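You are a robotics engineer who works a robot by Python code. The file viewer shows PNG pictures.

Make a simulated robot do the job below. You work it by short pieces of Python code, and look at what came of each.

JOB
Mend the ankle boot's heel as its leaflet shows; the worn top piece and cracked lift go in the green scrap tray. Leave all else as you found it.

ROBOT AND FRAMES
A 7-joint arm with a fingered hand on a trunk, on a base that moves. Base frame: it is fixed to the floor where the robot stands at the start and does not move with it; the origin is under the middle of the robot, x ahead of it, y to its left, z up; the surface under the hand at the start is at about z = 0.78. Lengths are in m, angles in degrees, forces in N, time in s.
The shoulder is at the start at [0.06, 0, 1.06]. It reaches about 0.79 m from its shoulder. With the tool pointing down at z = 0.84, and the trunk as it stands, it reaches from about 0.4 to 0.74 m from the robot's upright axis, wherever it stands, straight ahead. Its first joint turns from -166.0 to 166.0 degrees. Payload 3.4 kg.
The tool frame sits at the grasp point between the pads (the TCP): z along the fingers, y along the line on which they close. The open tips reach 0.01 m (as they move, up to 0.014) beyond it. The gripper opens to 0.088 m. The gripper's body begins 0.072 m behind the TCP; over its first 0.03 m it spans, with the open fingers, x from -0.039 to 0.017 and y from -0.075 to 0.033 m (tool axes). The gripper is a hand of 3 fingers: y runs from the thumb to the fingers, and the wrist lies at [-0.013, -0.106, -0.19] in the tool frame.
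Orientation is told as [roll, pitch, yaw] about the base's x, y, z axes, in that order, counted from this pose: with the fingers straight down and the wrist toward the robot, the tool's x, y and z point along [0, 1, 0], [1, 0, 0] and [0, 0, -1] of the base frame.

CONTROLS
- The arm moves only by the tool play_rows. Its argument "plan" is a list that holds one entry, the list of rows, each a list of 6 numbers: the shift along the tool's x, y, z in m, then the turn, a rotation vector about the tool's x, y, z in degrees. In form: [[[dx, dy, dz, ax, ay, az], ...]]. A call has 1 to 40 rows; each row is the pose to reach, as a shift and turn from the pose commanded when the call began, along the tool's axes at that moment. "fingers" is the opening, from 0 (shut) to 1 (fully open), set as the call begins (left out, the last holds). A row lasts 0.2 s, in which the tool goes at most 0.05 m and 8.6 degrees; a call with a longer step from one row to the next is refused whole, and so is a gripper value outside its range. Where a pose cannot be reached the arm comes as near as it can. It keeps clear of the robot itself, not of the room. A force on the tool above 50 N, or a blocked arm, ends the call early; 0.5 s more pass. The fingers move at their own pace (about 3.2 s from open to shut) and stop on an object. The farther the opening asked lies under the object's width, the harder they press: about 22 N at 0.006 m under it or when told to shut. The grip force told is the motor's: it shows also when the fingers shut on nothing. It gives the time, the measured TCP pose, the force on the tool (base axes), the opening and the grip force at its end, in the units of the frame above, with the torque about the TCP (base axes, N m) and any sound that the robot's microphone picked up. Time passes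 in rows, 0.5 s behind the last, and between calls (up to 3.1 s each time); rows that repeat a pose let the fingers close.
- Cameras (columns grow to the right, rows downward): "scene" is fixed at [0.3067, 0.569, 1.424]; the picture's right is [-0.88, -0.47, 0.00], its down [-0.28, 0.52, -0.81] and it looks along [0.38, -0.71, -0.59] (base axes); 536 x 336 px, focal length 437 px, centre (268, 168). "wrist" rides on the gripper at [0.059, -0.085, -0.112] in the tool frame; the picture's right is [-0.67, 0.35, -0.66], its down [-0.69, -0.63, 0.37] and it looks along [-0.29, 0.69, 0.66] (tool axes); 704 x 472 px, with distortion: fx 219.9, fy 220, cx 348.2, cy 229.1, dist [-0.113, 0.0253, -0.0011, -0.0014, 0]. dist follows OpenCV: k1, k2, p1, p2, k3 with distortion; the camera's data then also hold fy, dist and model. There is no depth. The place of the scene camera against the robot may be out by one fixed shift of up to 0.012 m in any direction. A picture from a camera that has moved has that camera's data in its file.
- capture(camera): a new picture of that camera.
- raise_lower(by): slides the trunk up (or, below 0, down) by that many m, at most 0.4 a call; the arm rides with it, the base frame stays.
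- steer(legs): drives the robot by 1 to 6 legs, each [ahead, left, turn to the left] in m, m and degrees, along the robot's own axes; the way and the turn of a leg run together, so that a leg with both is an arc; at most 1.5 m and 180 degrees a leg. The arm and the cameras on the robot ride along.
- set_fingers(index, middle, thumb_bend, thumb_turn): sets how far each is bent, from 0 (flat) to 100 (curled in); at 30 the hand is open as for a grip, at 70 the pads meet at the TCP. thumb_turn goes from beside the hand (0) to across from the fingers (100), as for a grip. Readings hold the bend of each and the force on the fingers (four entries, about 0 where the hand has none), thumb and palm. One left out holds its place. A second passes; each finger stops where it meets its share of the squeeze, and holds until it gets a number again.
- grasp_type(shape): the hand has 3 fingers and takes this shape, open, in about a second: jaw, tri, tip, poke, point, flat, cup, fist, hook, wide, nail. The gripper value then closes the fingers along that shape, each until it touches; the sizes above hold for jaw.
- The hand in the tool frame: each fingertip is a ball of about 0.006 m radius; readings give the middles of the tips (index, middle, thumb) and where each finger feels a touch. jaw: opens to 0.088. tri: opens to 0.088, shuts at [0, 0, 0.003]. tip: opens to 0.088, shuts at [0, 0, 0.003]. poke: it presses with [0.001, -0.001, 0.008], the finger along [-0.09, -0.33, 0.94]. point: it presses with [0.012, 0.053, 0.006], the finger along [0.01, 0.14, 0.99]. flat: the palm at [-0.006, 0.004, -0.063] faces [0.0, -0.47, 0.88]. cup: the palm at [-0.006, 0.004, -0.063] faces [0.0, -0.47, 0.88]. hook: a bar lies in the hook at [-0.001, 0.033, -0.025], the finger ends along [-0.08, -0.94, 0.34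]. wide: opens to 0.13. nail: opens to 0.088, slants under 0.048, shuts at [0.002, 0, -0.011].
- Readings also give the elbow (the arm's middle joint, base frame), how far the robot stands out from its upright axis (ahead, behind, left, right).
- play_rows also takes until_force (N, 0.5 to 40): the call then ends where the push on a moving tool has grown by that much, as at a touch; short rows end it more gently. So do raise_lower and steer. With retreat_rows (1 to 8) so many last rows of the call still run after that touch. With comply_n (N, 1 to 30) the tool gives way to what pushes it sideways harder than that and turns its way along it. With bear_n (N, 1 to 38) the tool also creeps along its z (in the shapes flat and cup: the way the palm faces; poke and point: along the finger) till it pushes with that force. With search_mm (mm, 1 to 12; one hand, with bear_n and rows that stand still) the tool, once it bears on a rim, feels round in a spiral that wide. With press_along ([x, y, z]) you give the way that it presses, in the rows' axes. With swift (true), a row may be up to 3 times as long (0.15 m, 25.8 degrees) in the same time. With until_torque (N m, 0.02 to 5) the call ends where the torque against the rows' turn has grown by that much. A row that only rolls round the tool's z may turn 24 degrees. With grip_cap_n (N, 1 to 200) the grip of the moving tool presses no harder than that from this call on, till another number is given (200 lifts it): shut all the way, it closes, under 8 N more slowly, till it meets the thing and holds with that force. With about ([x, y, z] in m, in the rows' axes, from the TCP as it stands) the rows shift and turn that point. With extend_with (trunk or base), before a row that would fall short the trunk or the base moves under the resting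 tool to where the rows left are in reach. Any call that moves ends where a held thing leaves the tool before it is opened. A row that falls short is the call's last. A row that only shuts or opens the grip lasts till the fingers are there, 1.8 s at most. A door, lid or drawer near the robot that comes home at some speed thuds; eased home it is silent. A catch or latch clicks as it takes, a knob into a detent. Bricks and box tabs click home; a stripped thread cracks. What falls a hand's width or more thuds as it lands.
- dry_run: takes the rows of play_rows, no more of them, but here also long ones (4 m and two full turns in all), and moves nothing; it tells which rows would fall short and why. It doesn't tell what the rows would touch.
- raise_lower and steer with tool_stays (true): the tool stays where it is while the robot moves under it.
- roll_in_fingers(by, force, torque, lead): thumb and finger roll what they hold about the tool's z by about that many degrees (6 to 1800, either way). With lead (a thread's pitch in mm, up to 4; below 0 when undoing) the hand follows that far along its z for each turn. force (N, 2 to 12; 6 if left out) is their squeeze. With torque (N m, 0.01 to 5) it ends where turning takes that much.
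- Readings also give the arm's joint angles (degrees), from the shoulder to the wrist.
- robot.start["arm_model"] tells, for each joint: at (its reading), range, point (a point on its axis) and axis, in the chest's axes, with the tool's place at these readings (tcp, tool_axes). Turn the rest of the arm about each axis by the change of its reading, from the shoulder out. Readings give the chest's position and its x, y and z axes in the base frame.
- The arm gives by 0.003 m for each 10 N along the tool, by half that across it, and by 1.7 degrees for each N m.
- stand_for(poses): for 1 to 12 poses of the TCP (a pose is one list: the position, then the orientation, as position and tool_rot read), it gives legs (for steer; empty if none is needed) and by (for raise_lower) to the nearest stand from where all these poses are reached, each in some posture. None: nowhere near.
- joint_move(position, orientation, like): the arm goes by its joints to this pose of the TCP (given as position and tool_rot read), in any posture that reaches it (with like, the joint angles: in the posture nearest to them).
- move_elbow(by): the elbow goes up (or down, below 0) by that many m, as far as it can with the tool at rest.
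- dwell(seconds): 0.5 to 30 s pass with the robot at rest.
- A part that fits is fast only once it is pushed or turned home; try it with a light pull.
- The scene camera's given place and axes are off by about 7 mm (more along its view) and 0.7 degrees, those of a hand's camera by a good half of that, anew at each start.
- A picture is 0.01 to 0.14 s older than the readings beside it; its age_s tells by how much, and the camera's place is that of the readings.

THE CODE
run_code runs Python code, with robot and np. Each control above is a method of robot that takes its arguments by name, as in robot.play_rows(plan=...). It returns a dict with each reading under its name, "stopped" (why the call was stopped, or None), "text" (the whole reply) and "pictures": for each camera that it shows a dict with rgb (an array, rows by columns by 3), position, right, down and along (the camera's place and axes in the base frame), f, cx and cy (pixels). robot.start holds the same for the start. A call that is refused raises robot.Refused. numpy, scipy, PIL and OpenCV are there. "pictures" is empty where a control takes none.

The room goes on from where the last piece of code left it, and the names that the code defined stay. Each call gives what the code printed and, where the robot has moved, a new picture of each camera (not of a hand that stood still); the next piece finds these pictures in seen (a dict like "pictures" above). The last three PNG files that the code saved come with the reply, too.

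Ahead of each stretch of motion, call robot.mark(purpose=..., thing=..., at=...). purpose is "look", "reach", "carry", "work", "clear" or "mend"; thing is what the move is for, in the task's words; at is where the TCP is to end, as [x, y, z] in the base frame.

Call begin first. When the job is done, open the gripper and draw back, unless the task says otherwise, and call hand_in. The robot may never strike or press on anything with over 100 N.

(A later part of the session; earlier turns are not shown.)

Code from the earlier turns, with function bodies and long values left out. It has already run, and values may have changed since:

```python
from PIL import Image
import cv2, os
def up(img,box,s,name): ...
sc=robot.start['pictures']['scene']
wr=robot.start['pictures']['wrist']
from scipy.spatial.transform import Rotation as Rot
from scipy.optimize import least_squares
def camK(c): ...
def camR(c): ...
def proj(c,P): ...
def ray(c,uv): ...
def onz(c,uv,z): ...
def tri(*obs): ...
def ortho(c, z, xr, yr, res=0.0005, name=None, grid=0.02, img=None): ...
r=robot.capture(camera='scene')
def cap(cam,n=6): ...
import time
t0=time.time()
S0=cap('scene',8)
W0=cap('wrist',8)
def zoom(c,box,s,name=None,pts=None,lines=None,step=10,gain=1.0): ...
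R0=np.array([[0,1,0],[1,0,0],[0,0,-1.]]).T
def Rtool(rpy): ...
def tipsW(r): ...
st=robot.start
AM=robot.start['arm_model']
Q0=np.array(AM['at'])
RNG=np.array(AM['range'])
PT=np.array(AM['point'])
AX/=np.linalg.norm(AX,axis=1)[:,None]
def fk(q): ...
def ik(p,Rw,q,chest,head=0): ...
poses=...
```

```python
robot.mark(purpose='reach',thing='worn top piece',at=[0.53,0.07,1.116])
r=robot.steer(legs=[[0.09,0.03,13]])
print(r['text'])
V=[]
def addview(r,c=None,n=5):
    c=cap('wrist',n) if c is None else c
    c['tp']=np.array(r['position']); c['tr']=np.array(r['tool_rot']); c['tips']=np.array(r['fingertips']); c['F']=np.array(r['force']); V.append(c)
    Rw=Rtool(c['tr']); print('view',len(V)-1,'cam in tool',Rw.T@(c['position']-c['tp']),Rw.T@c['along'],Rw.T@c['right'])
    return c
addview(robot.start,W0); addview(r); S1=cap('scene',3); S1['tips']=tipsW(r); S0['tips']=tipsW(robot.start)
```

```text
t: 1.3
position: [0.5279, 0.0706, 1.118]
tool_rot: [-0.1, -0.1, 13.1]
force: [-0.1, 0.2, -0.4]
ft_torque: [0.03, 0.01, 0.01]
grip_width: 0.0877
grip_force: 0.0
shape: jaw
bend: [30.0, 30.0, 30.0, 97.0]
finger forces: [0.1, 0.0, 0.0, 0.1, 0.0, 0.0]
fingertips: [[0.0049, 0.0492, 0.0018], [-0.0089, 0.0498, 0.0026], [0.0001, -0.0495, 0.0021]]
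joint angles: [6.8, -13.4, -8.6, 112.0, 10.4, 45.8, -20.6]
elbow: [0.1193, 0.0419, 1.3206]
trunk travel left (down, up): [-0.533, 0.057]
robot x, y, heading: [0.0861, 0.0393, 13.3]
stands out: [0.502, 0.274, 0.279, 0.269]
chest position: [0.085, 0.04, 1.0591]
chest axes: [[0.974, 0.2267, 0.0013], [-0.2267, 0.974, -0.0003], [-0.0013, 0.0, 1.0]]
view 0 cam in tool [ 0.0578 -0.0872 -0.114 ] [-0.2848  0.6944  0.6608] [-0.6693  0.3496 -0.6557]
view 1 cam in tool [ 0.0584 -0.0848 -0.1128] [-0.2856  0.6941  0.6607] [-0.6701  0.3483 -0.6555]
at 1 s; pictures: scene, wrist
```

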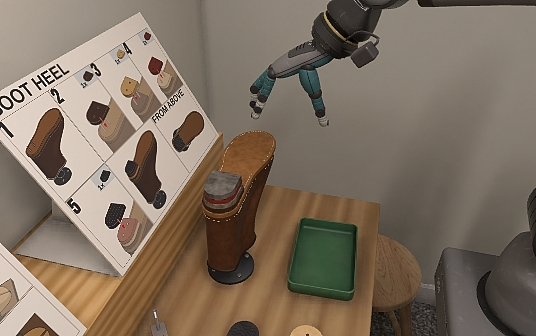

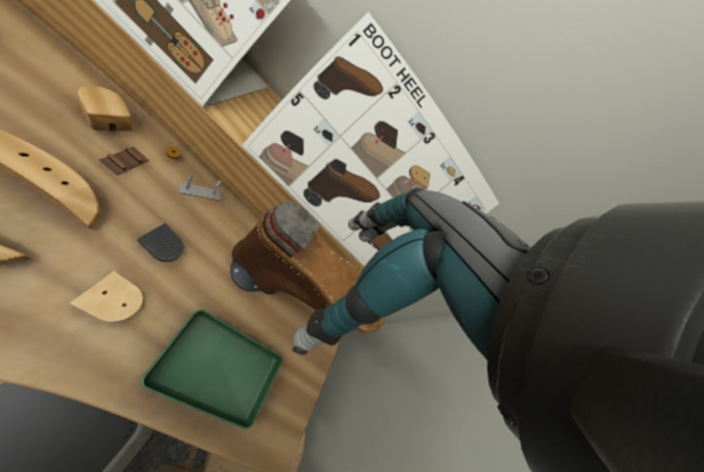

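```python
CMD={'p':np.array(r['position']),'R':Rtool(r['tool_rot'])}
LAST=r; LOG=[]
def yaw_of(R): return Rot.from_matrix(R@R0.T).as_euler('xyz',degrees=True)
def path(wps,vmax=0.04,wmax=8.0,blend=0.03,ease=True):
    # wps: list of [x,y,z,yaw]; rounded corners, eased ends
    P=[np.r_[CMD['p'],yaw_of(CMD['R'])[2]]]+[np.array(w,float) for w in wps]
    pts=[P[0]]
    for i in range(1,len(P)-1):
        a,b,c=P[i-1],P[i],P[i+1]
        la=np.linalg.norm((b-a)[:3])+1e-9; lc=np.linalg.norm((c-b)[:3])+1e-9
        s=b+(a-b)*min(blend/la,0.5); e=b+(c-b)*min(blend/lc,0.5)
        for t in np.linspace(0,1,20): pts.append((1-t)**2*s+2*t*(1-t)*b+t*t*e)
    pts.append(P[-1]); pts=np.array(pts)
    d=np.diff(pts,axis=0); cost=np.maximum(np.linalg.norm(d[:,:3],axis=1)/vmax,np.abs(d[:,3])/wmax)+1e-9
    S=np.r_[0,np.cumsum(cost)]; T=S[-1]
    n=1
    while True:
        w=np.ones(n)
        if ease:
            for k,f in enumerate([0.4,0.75]):
                if k<n: w[k]=min(w[k],f); w[n-1-k]=min(w[n-1-k],f)
        if w.sum()>=T: break
        n+=1
    s=np.cumsum(w)/w.sum()*T
    return np.stack([np.interp(s,S,pts[:,k]) for k in range(4)],1)
def rows_of(Q,tilt=(0,0)):
    out=[]
    for q in Q:
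        out.append([float(x) for x in np.r_[CMD['R'].T@(q[:3]-CMD['p']),np.degrees(Rot.from_matrix(CMD['R'].T@Rtool([tilt[0],tilt[1],q[3]])).as_rotvec())]])
    return out
def brief(r):
    print('stopped:',r['stopped']); 
    skip=('trunk travel','robot x','stands out','chest axes','shape','elbow')
    print('\n'.join(l for l in r['text'].split('\n') if not l.startswith(skip)))
def play(Q,show=True,**kw):
    global LAST
    Q=np.atleast_2d(np.array(Q,float))
    r=robot.play_rows(plan=[rows_of(Q)],**kw); LAST=r
    CMD['p']=Q[-1,:3].copy(); CMD['R']=Rtool([0,0,Q[-1,3]])
    LOG.append((Q[-1].copy(),r))
    if show: brief(r)
    return r
def simarm(Q,q=None):
    q=np.array(LAST['joint angles']) if q is None else q
    for i,c in enumerate(Q):
        q,e,pts=ik(c[:3],Rtool([0,0,c[3]]),q,np.array(LAST['chest position']),13.1)
        if i%3==0 or i==len(Q)-1: print(np.round(c,3),np.round(q),round(e,1),'wrist',np.round(pts[5],3))
    return q
zoom(V[1],(240,180,340,280),9,'a.png',gain=1.4)
zoom(V[0],(190,70,290,170),9,'b.png',gain=1.4)
ortho(V[1],0.78,(0.25,0.85),(-0.25,0.75),0.0007,'c.png',0.05)
Q=path([[0.622,0.125,1.06,103]]); print(len(Q)); simarm(Q); print(robot.dry_run(plan=[rows_of(Q)])['text'])
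```

```text
13
[ 0.531  0.073  1.116 16.282] [  6. -13. -10. 111.  13.  46. -26.] 0.0 wrist [0.433 0.031 1.306]
[ 0.554  0.086  1.102 38.161] [  4.  -2. -16. 103.  31.  55. -58.] 0.0 wrist [0.479 0.01  1.292]
[ 0.579  0.1    1.086 62.028] [  8.  13. -15.  90.  41.  70. -83.] 0.0 wrist [0.541 0.001 1.276]
[ 0.604  0.115  1.071 85.895] [ 12.  29. -10.  70.  42.  86. -98.] 0.0 wrist [0.609 0.008 1.261]
[  0.622   0.125   1.06  103.   ] [  13.   43.   -7.   49.   40.   99. -106.] 0.0 wrist [0.658 0.025 1.25 ]
every row is in reach
fingertips at the last pose, as now bent (base frame): [[0.608, 0.172, 1.058], [0.621, 0.176, 1.057], [0.635, 0.077, 1.059]]
at 1 s; pictures: scene, wrist, a.png, b.png, c.png
```

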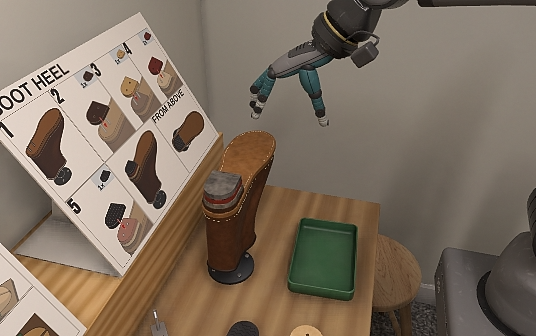

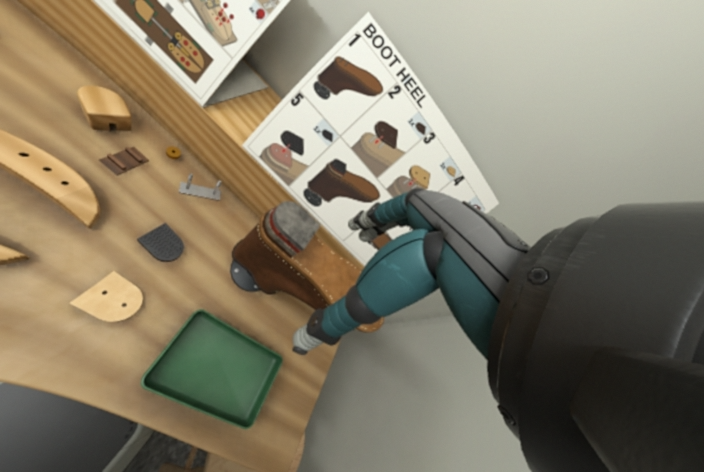

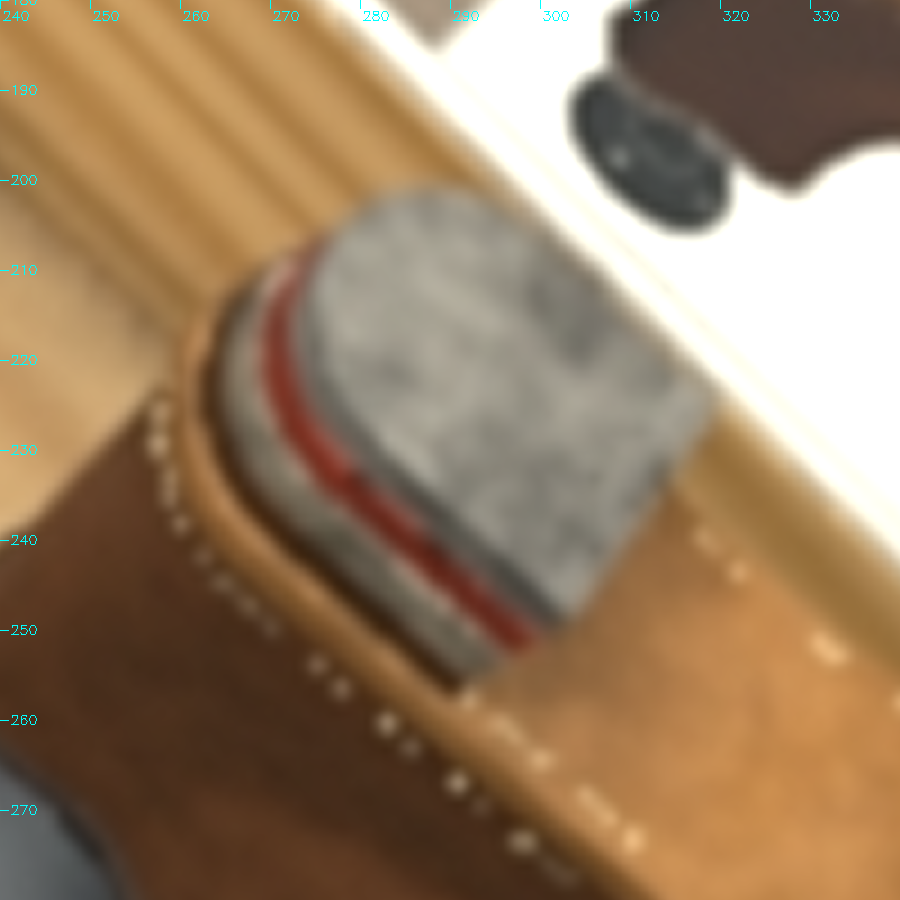

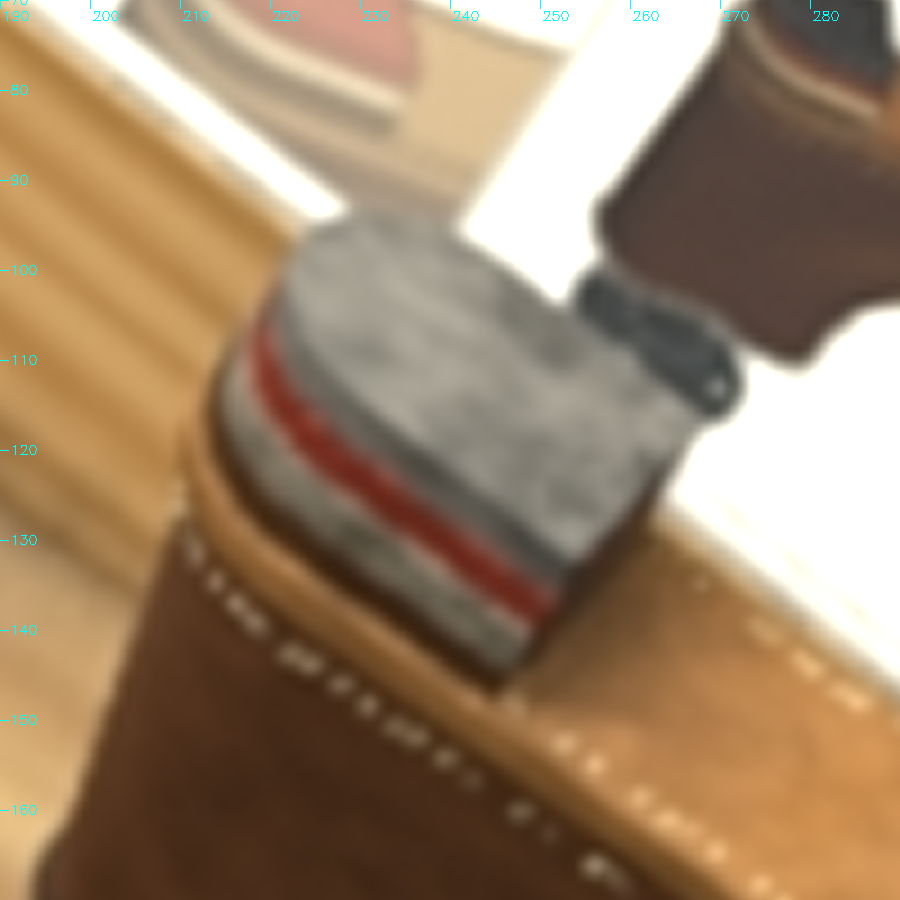

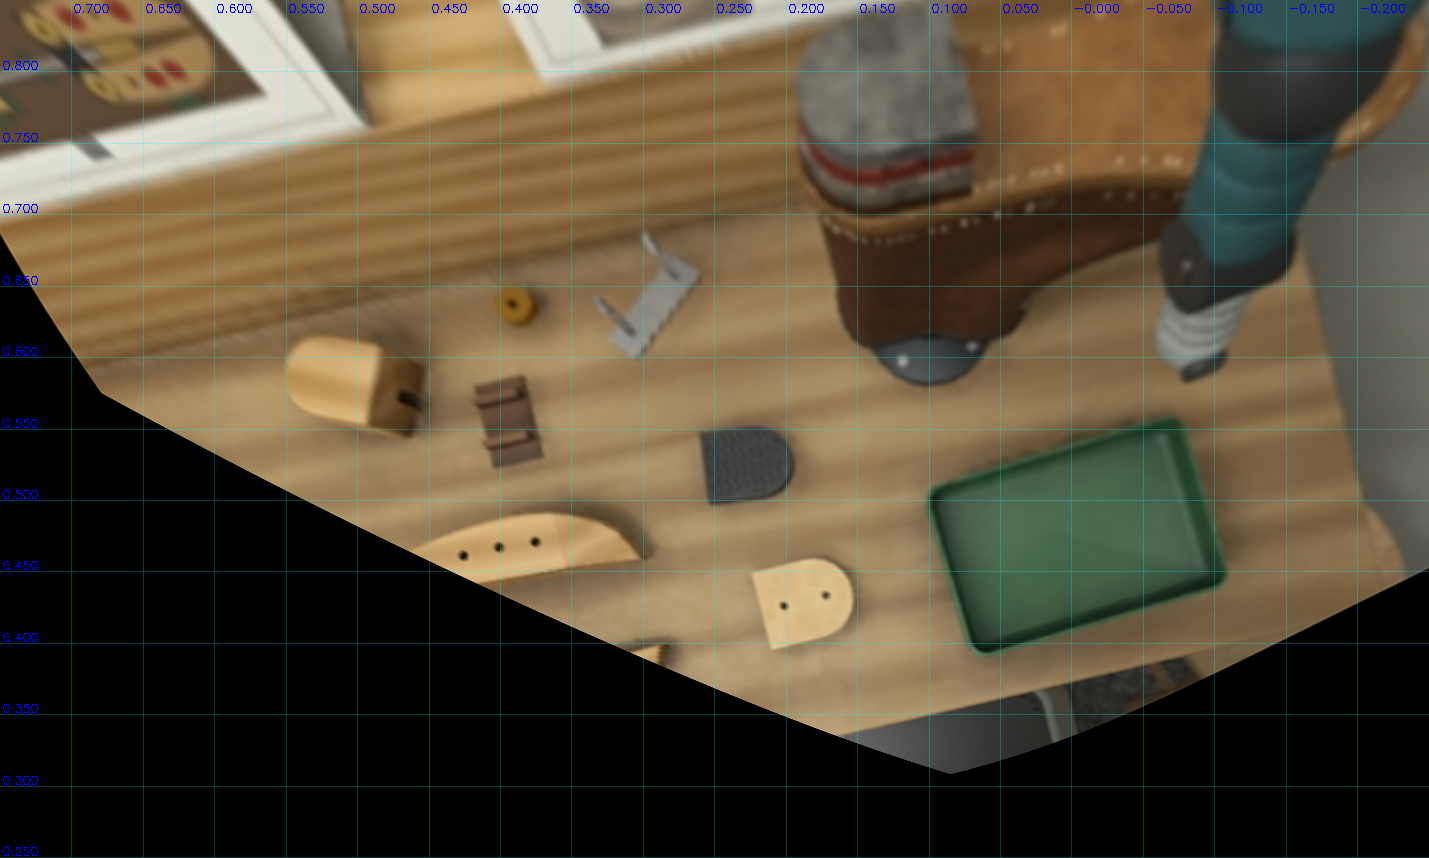

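```python
a=tri((V[0],(253.5,132)),(V[1],(303,249))); b=tri((V[0],(268,117)),(V[1],(320,224))); print(a,b)
m=(a[0]+b[0])/2+0.031*np.array([-0.225,0.974,0]); print(m)
tgt=[m[0],m[1],1.05,103]
assert abs(m[0]-0.62)<0.02 and abs(m[1]-0.125)<0.02 and m[2]<1.01
robot.mark(purpose='reach',thing='worn top piece',at=[float(m[0]),float(m[1]),0.99])
r=play(path([tgt])); addview(r); S2=cap('scene',3); S2['tips']=tipsW(r)
```

```text
(array([0.6005, 0.0871, 0.9956]), [array([ 0.9, -0.2]), array([-1. ,  0.2])]) (array([0.6531, 0.0997, 0.9922]), [array([ 1.2, -0.4]), array([-1.3,  0.3])])
[0.6198 0.1236 0.9939]
stopped: None
t: 5.4
position: [0.6213, 0.1234, 1.0503]
tool_rot: [0.1, -0.1, 102.8]
force: [0.2, 0.5, 0.1]
ft_torque: [-0.02, 0.0, 0.0]
grip_width: 0.0877
grip_force: 0.0
bend: [30.0, 30.0, 30.0, 97.0]
finger forces: [0.1, 0.0, 0.0, 0.0, 0.0, 0.0]
fingertips: [[0.0049, 0.0492, 0.0018], [-0.0089, 0.0498, 0.0026], [0.0001, -0.0495, 0.0021]]
joint angles: [11.9, 43.2, -9.2, 50.8, 41.5, 98.2, -107.2]
joints allow a turn about the tool's z of: [210.0, -10.0]
chest position: [0.0847, 0.0398, 1.0581]
view 2 cam in tool [ 0.0599 -0.0841 -0.1124] [-0.2865  0.6924  0.6622] [-0.6709  0.3486 -0.6545]
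at 5 s; pictures: scene, wrist
```

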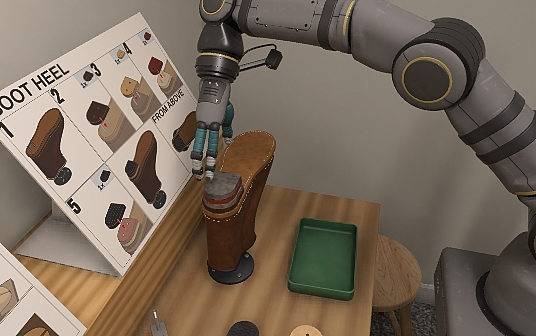

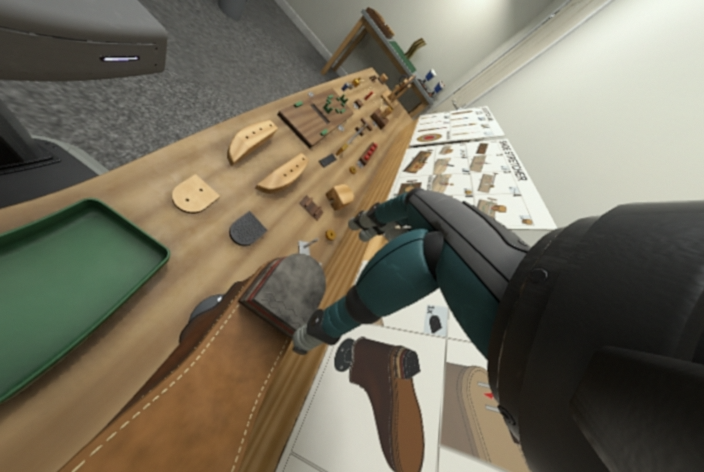

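```python
zoom(V[2],(225,235,345,355),9,'a.png',gain=1.8)
zoom(V[2],(160,110,360,260),6,'b.png',gain=1.2)
zoom(V[1],(0,120,240,330),5,'c.png',gain=1.2)
```

```text
at 5 s; pictures: a.png, b.png, c.png
```

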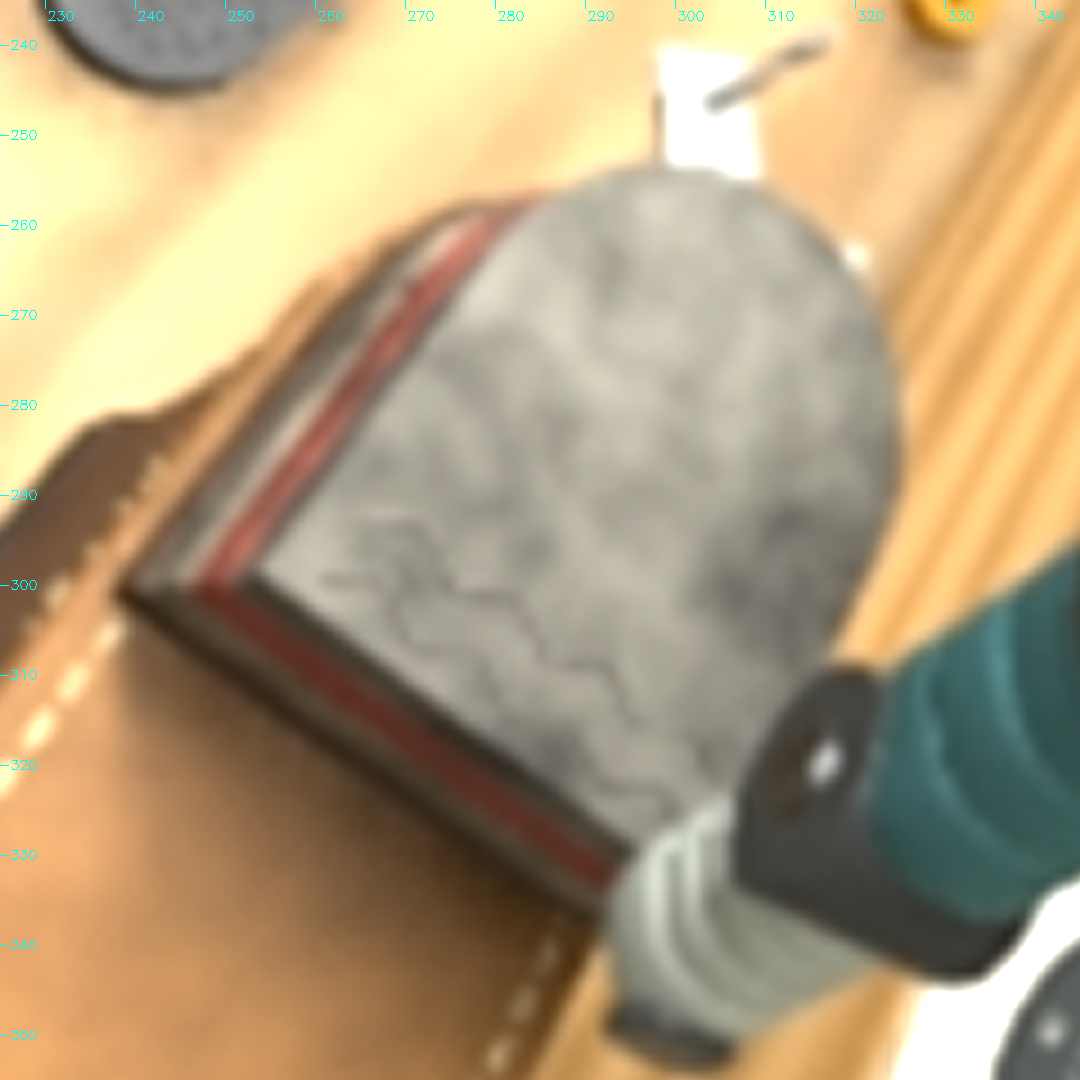

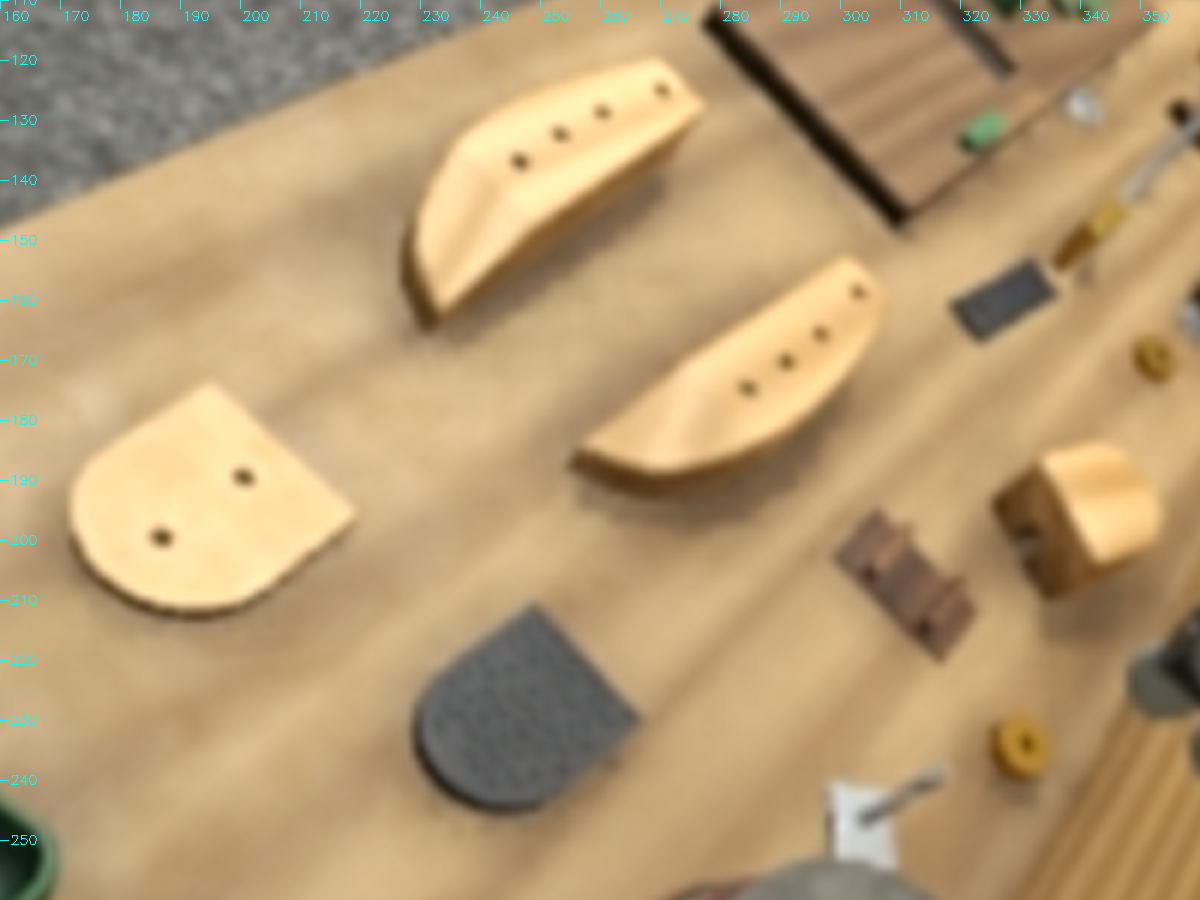

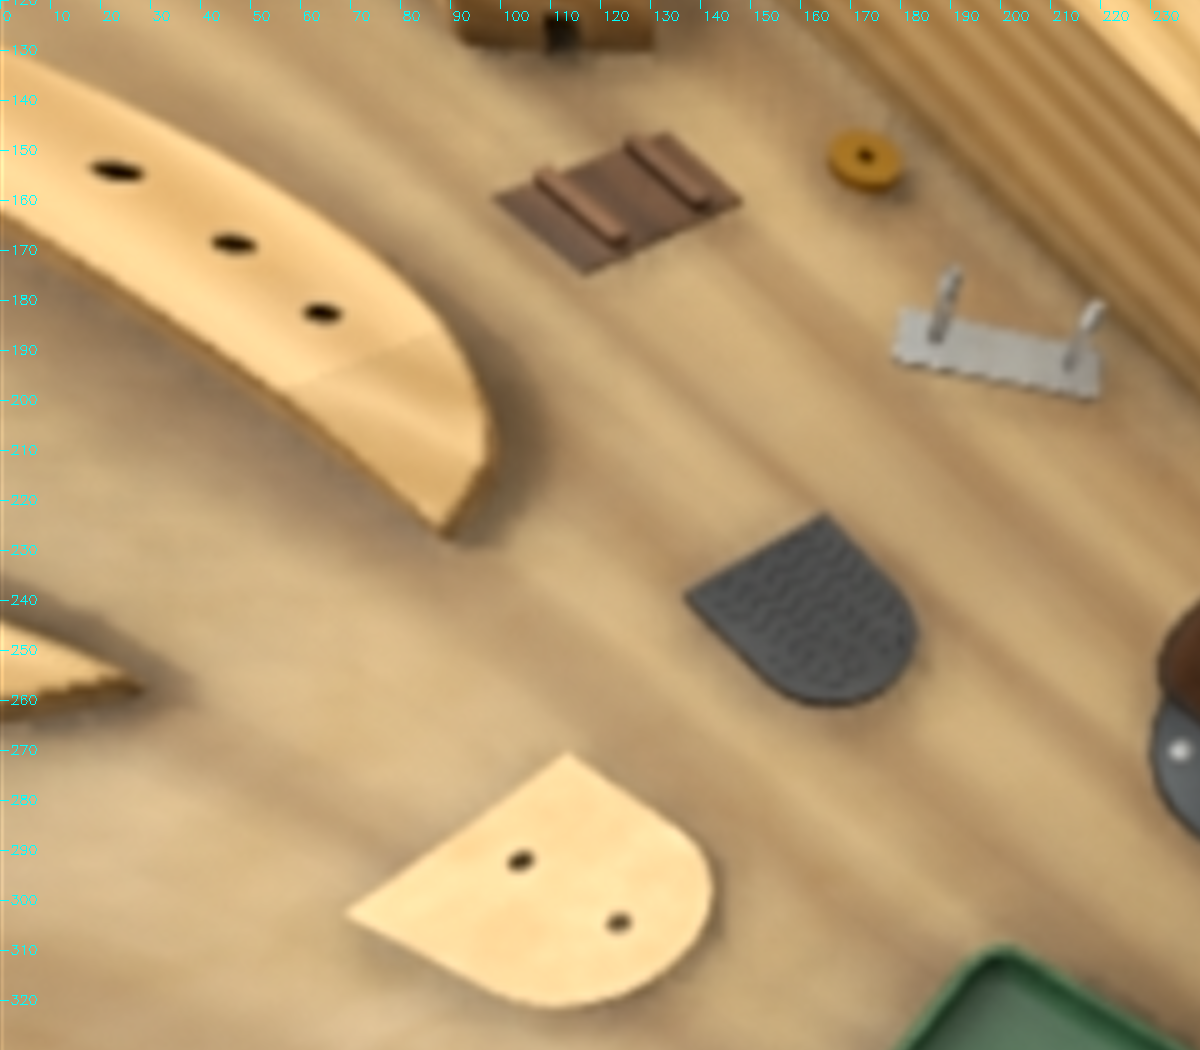

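```python
zoom(V[0],(0,50,240,260),5,'a.png',gain=1.2)
zoom(V[2],(270,280,530,472),5,'b.png',gain=1.0)
zoom(V[1],(190,0,510,240),4.5,'c.png',gain=1.0)
```

```text
at 5 s; pictures: a.png, b.png, c.png
```

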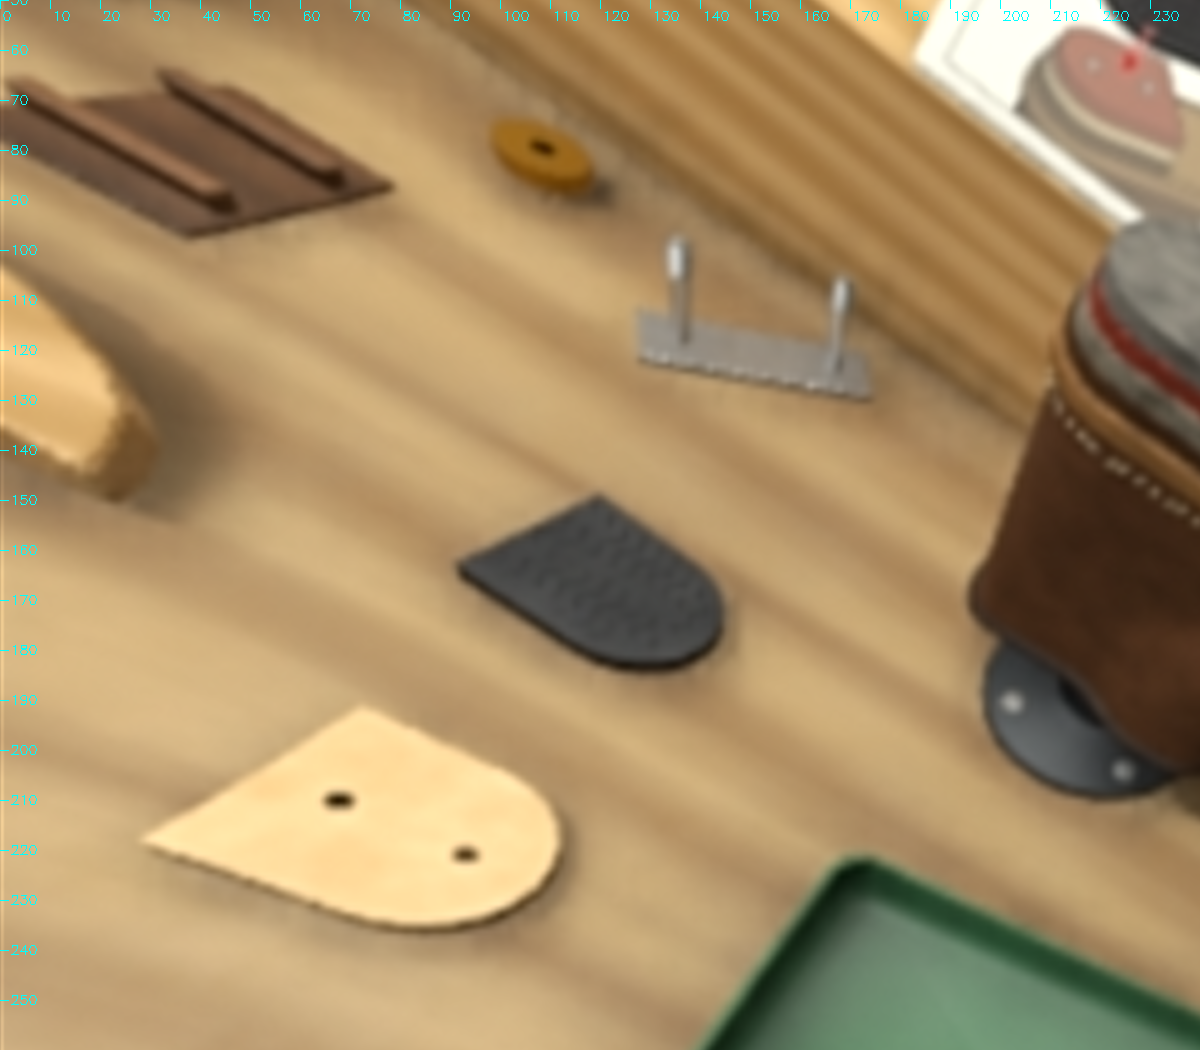

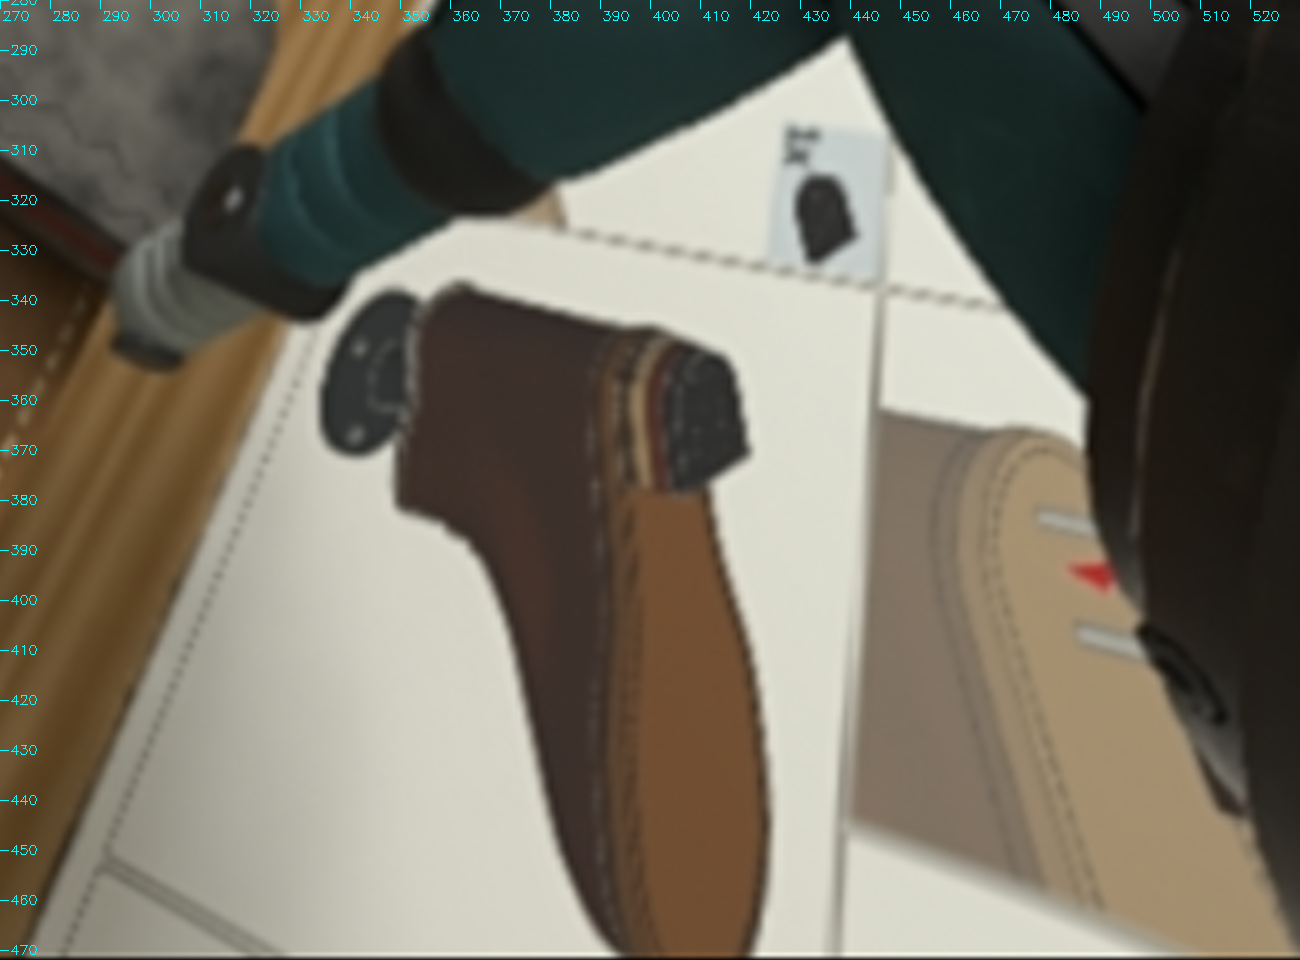

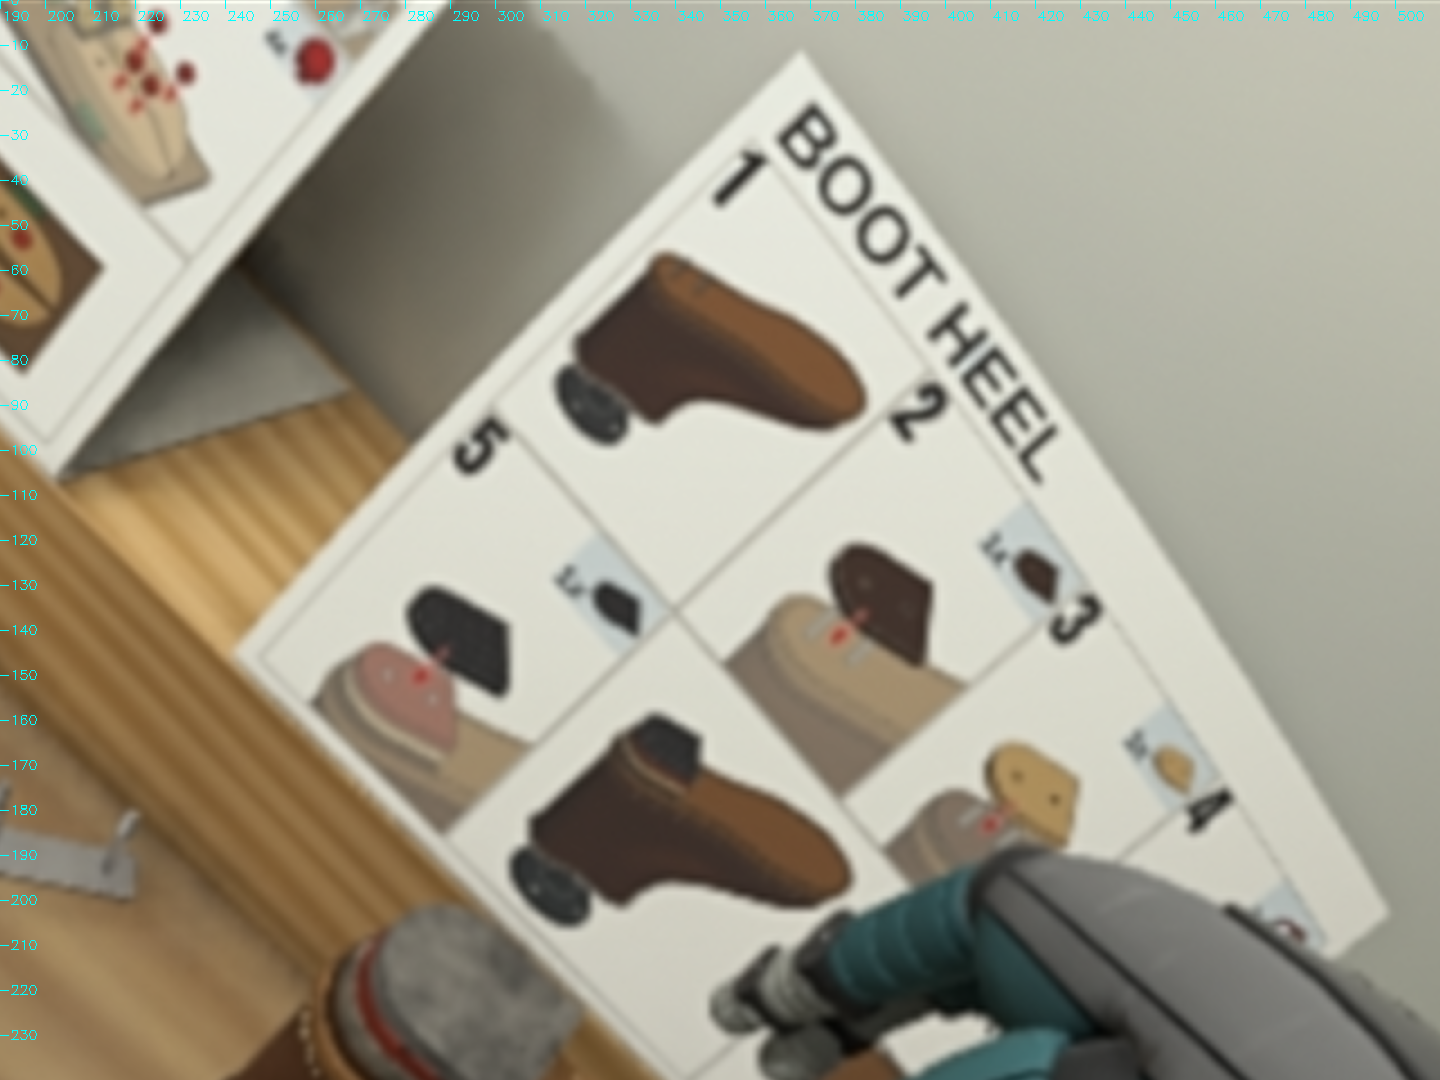

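```python
zoom(V[0],(170,0,450,210),5,'a.png',gain=1.0)
zoom(S0,(0,0,240,290),4.5,'b.png',gain=1.0)
zoom(S2,(170,100,270,220),9,'c.png',gain=1.2,pts=proj(S2,S2['tips']))
```

```text
at 5 s; pictures: a.png, b.png, c.png
```

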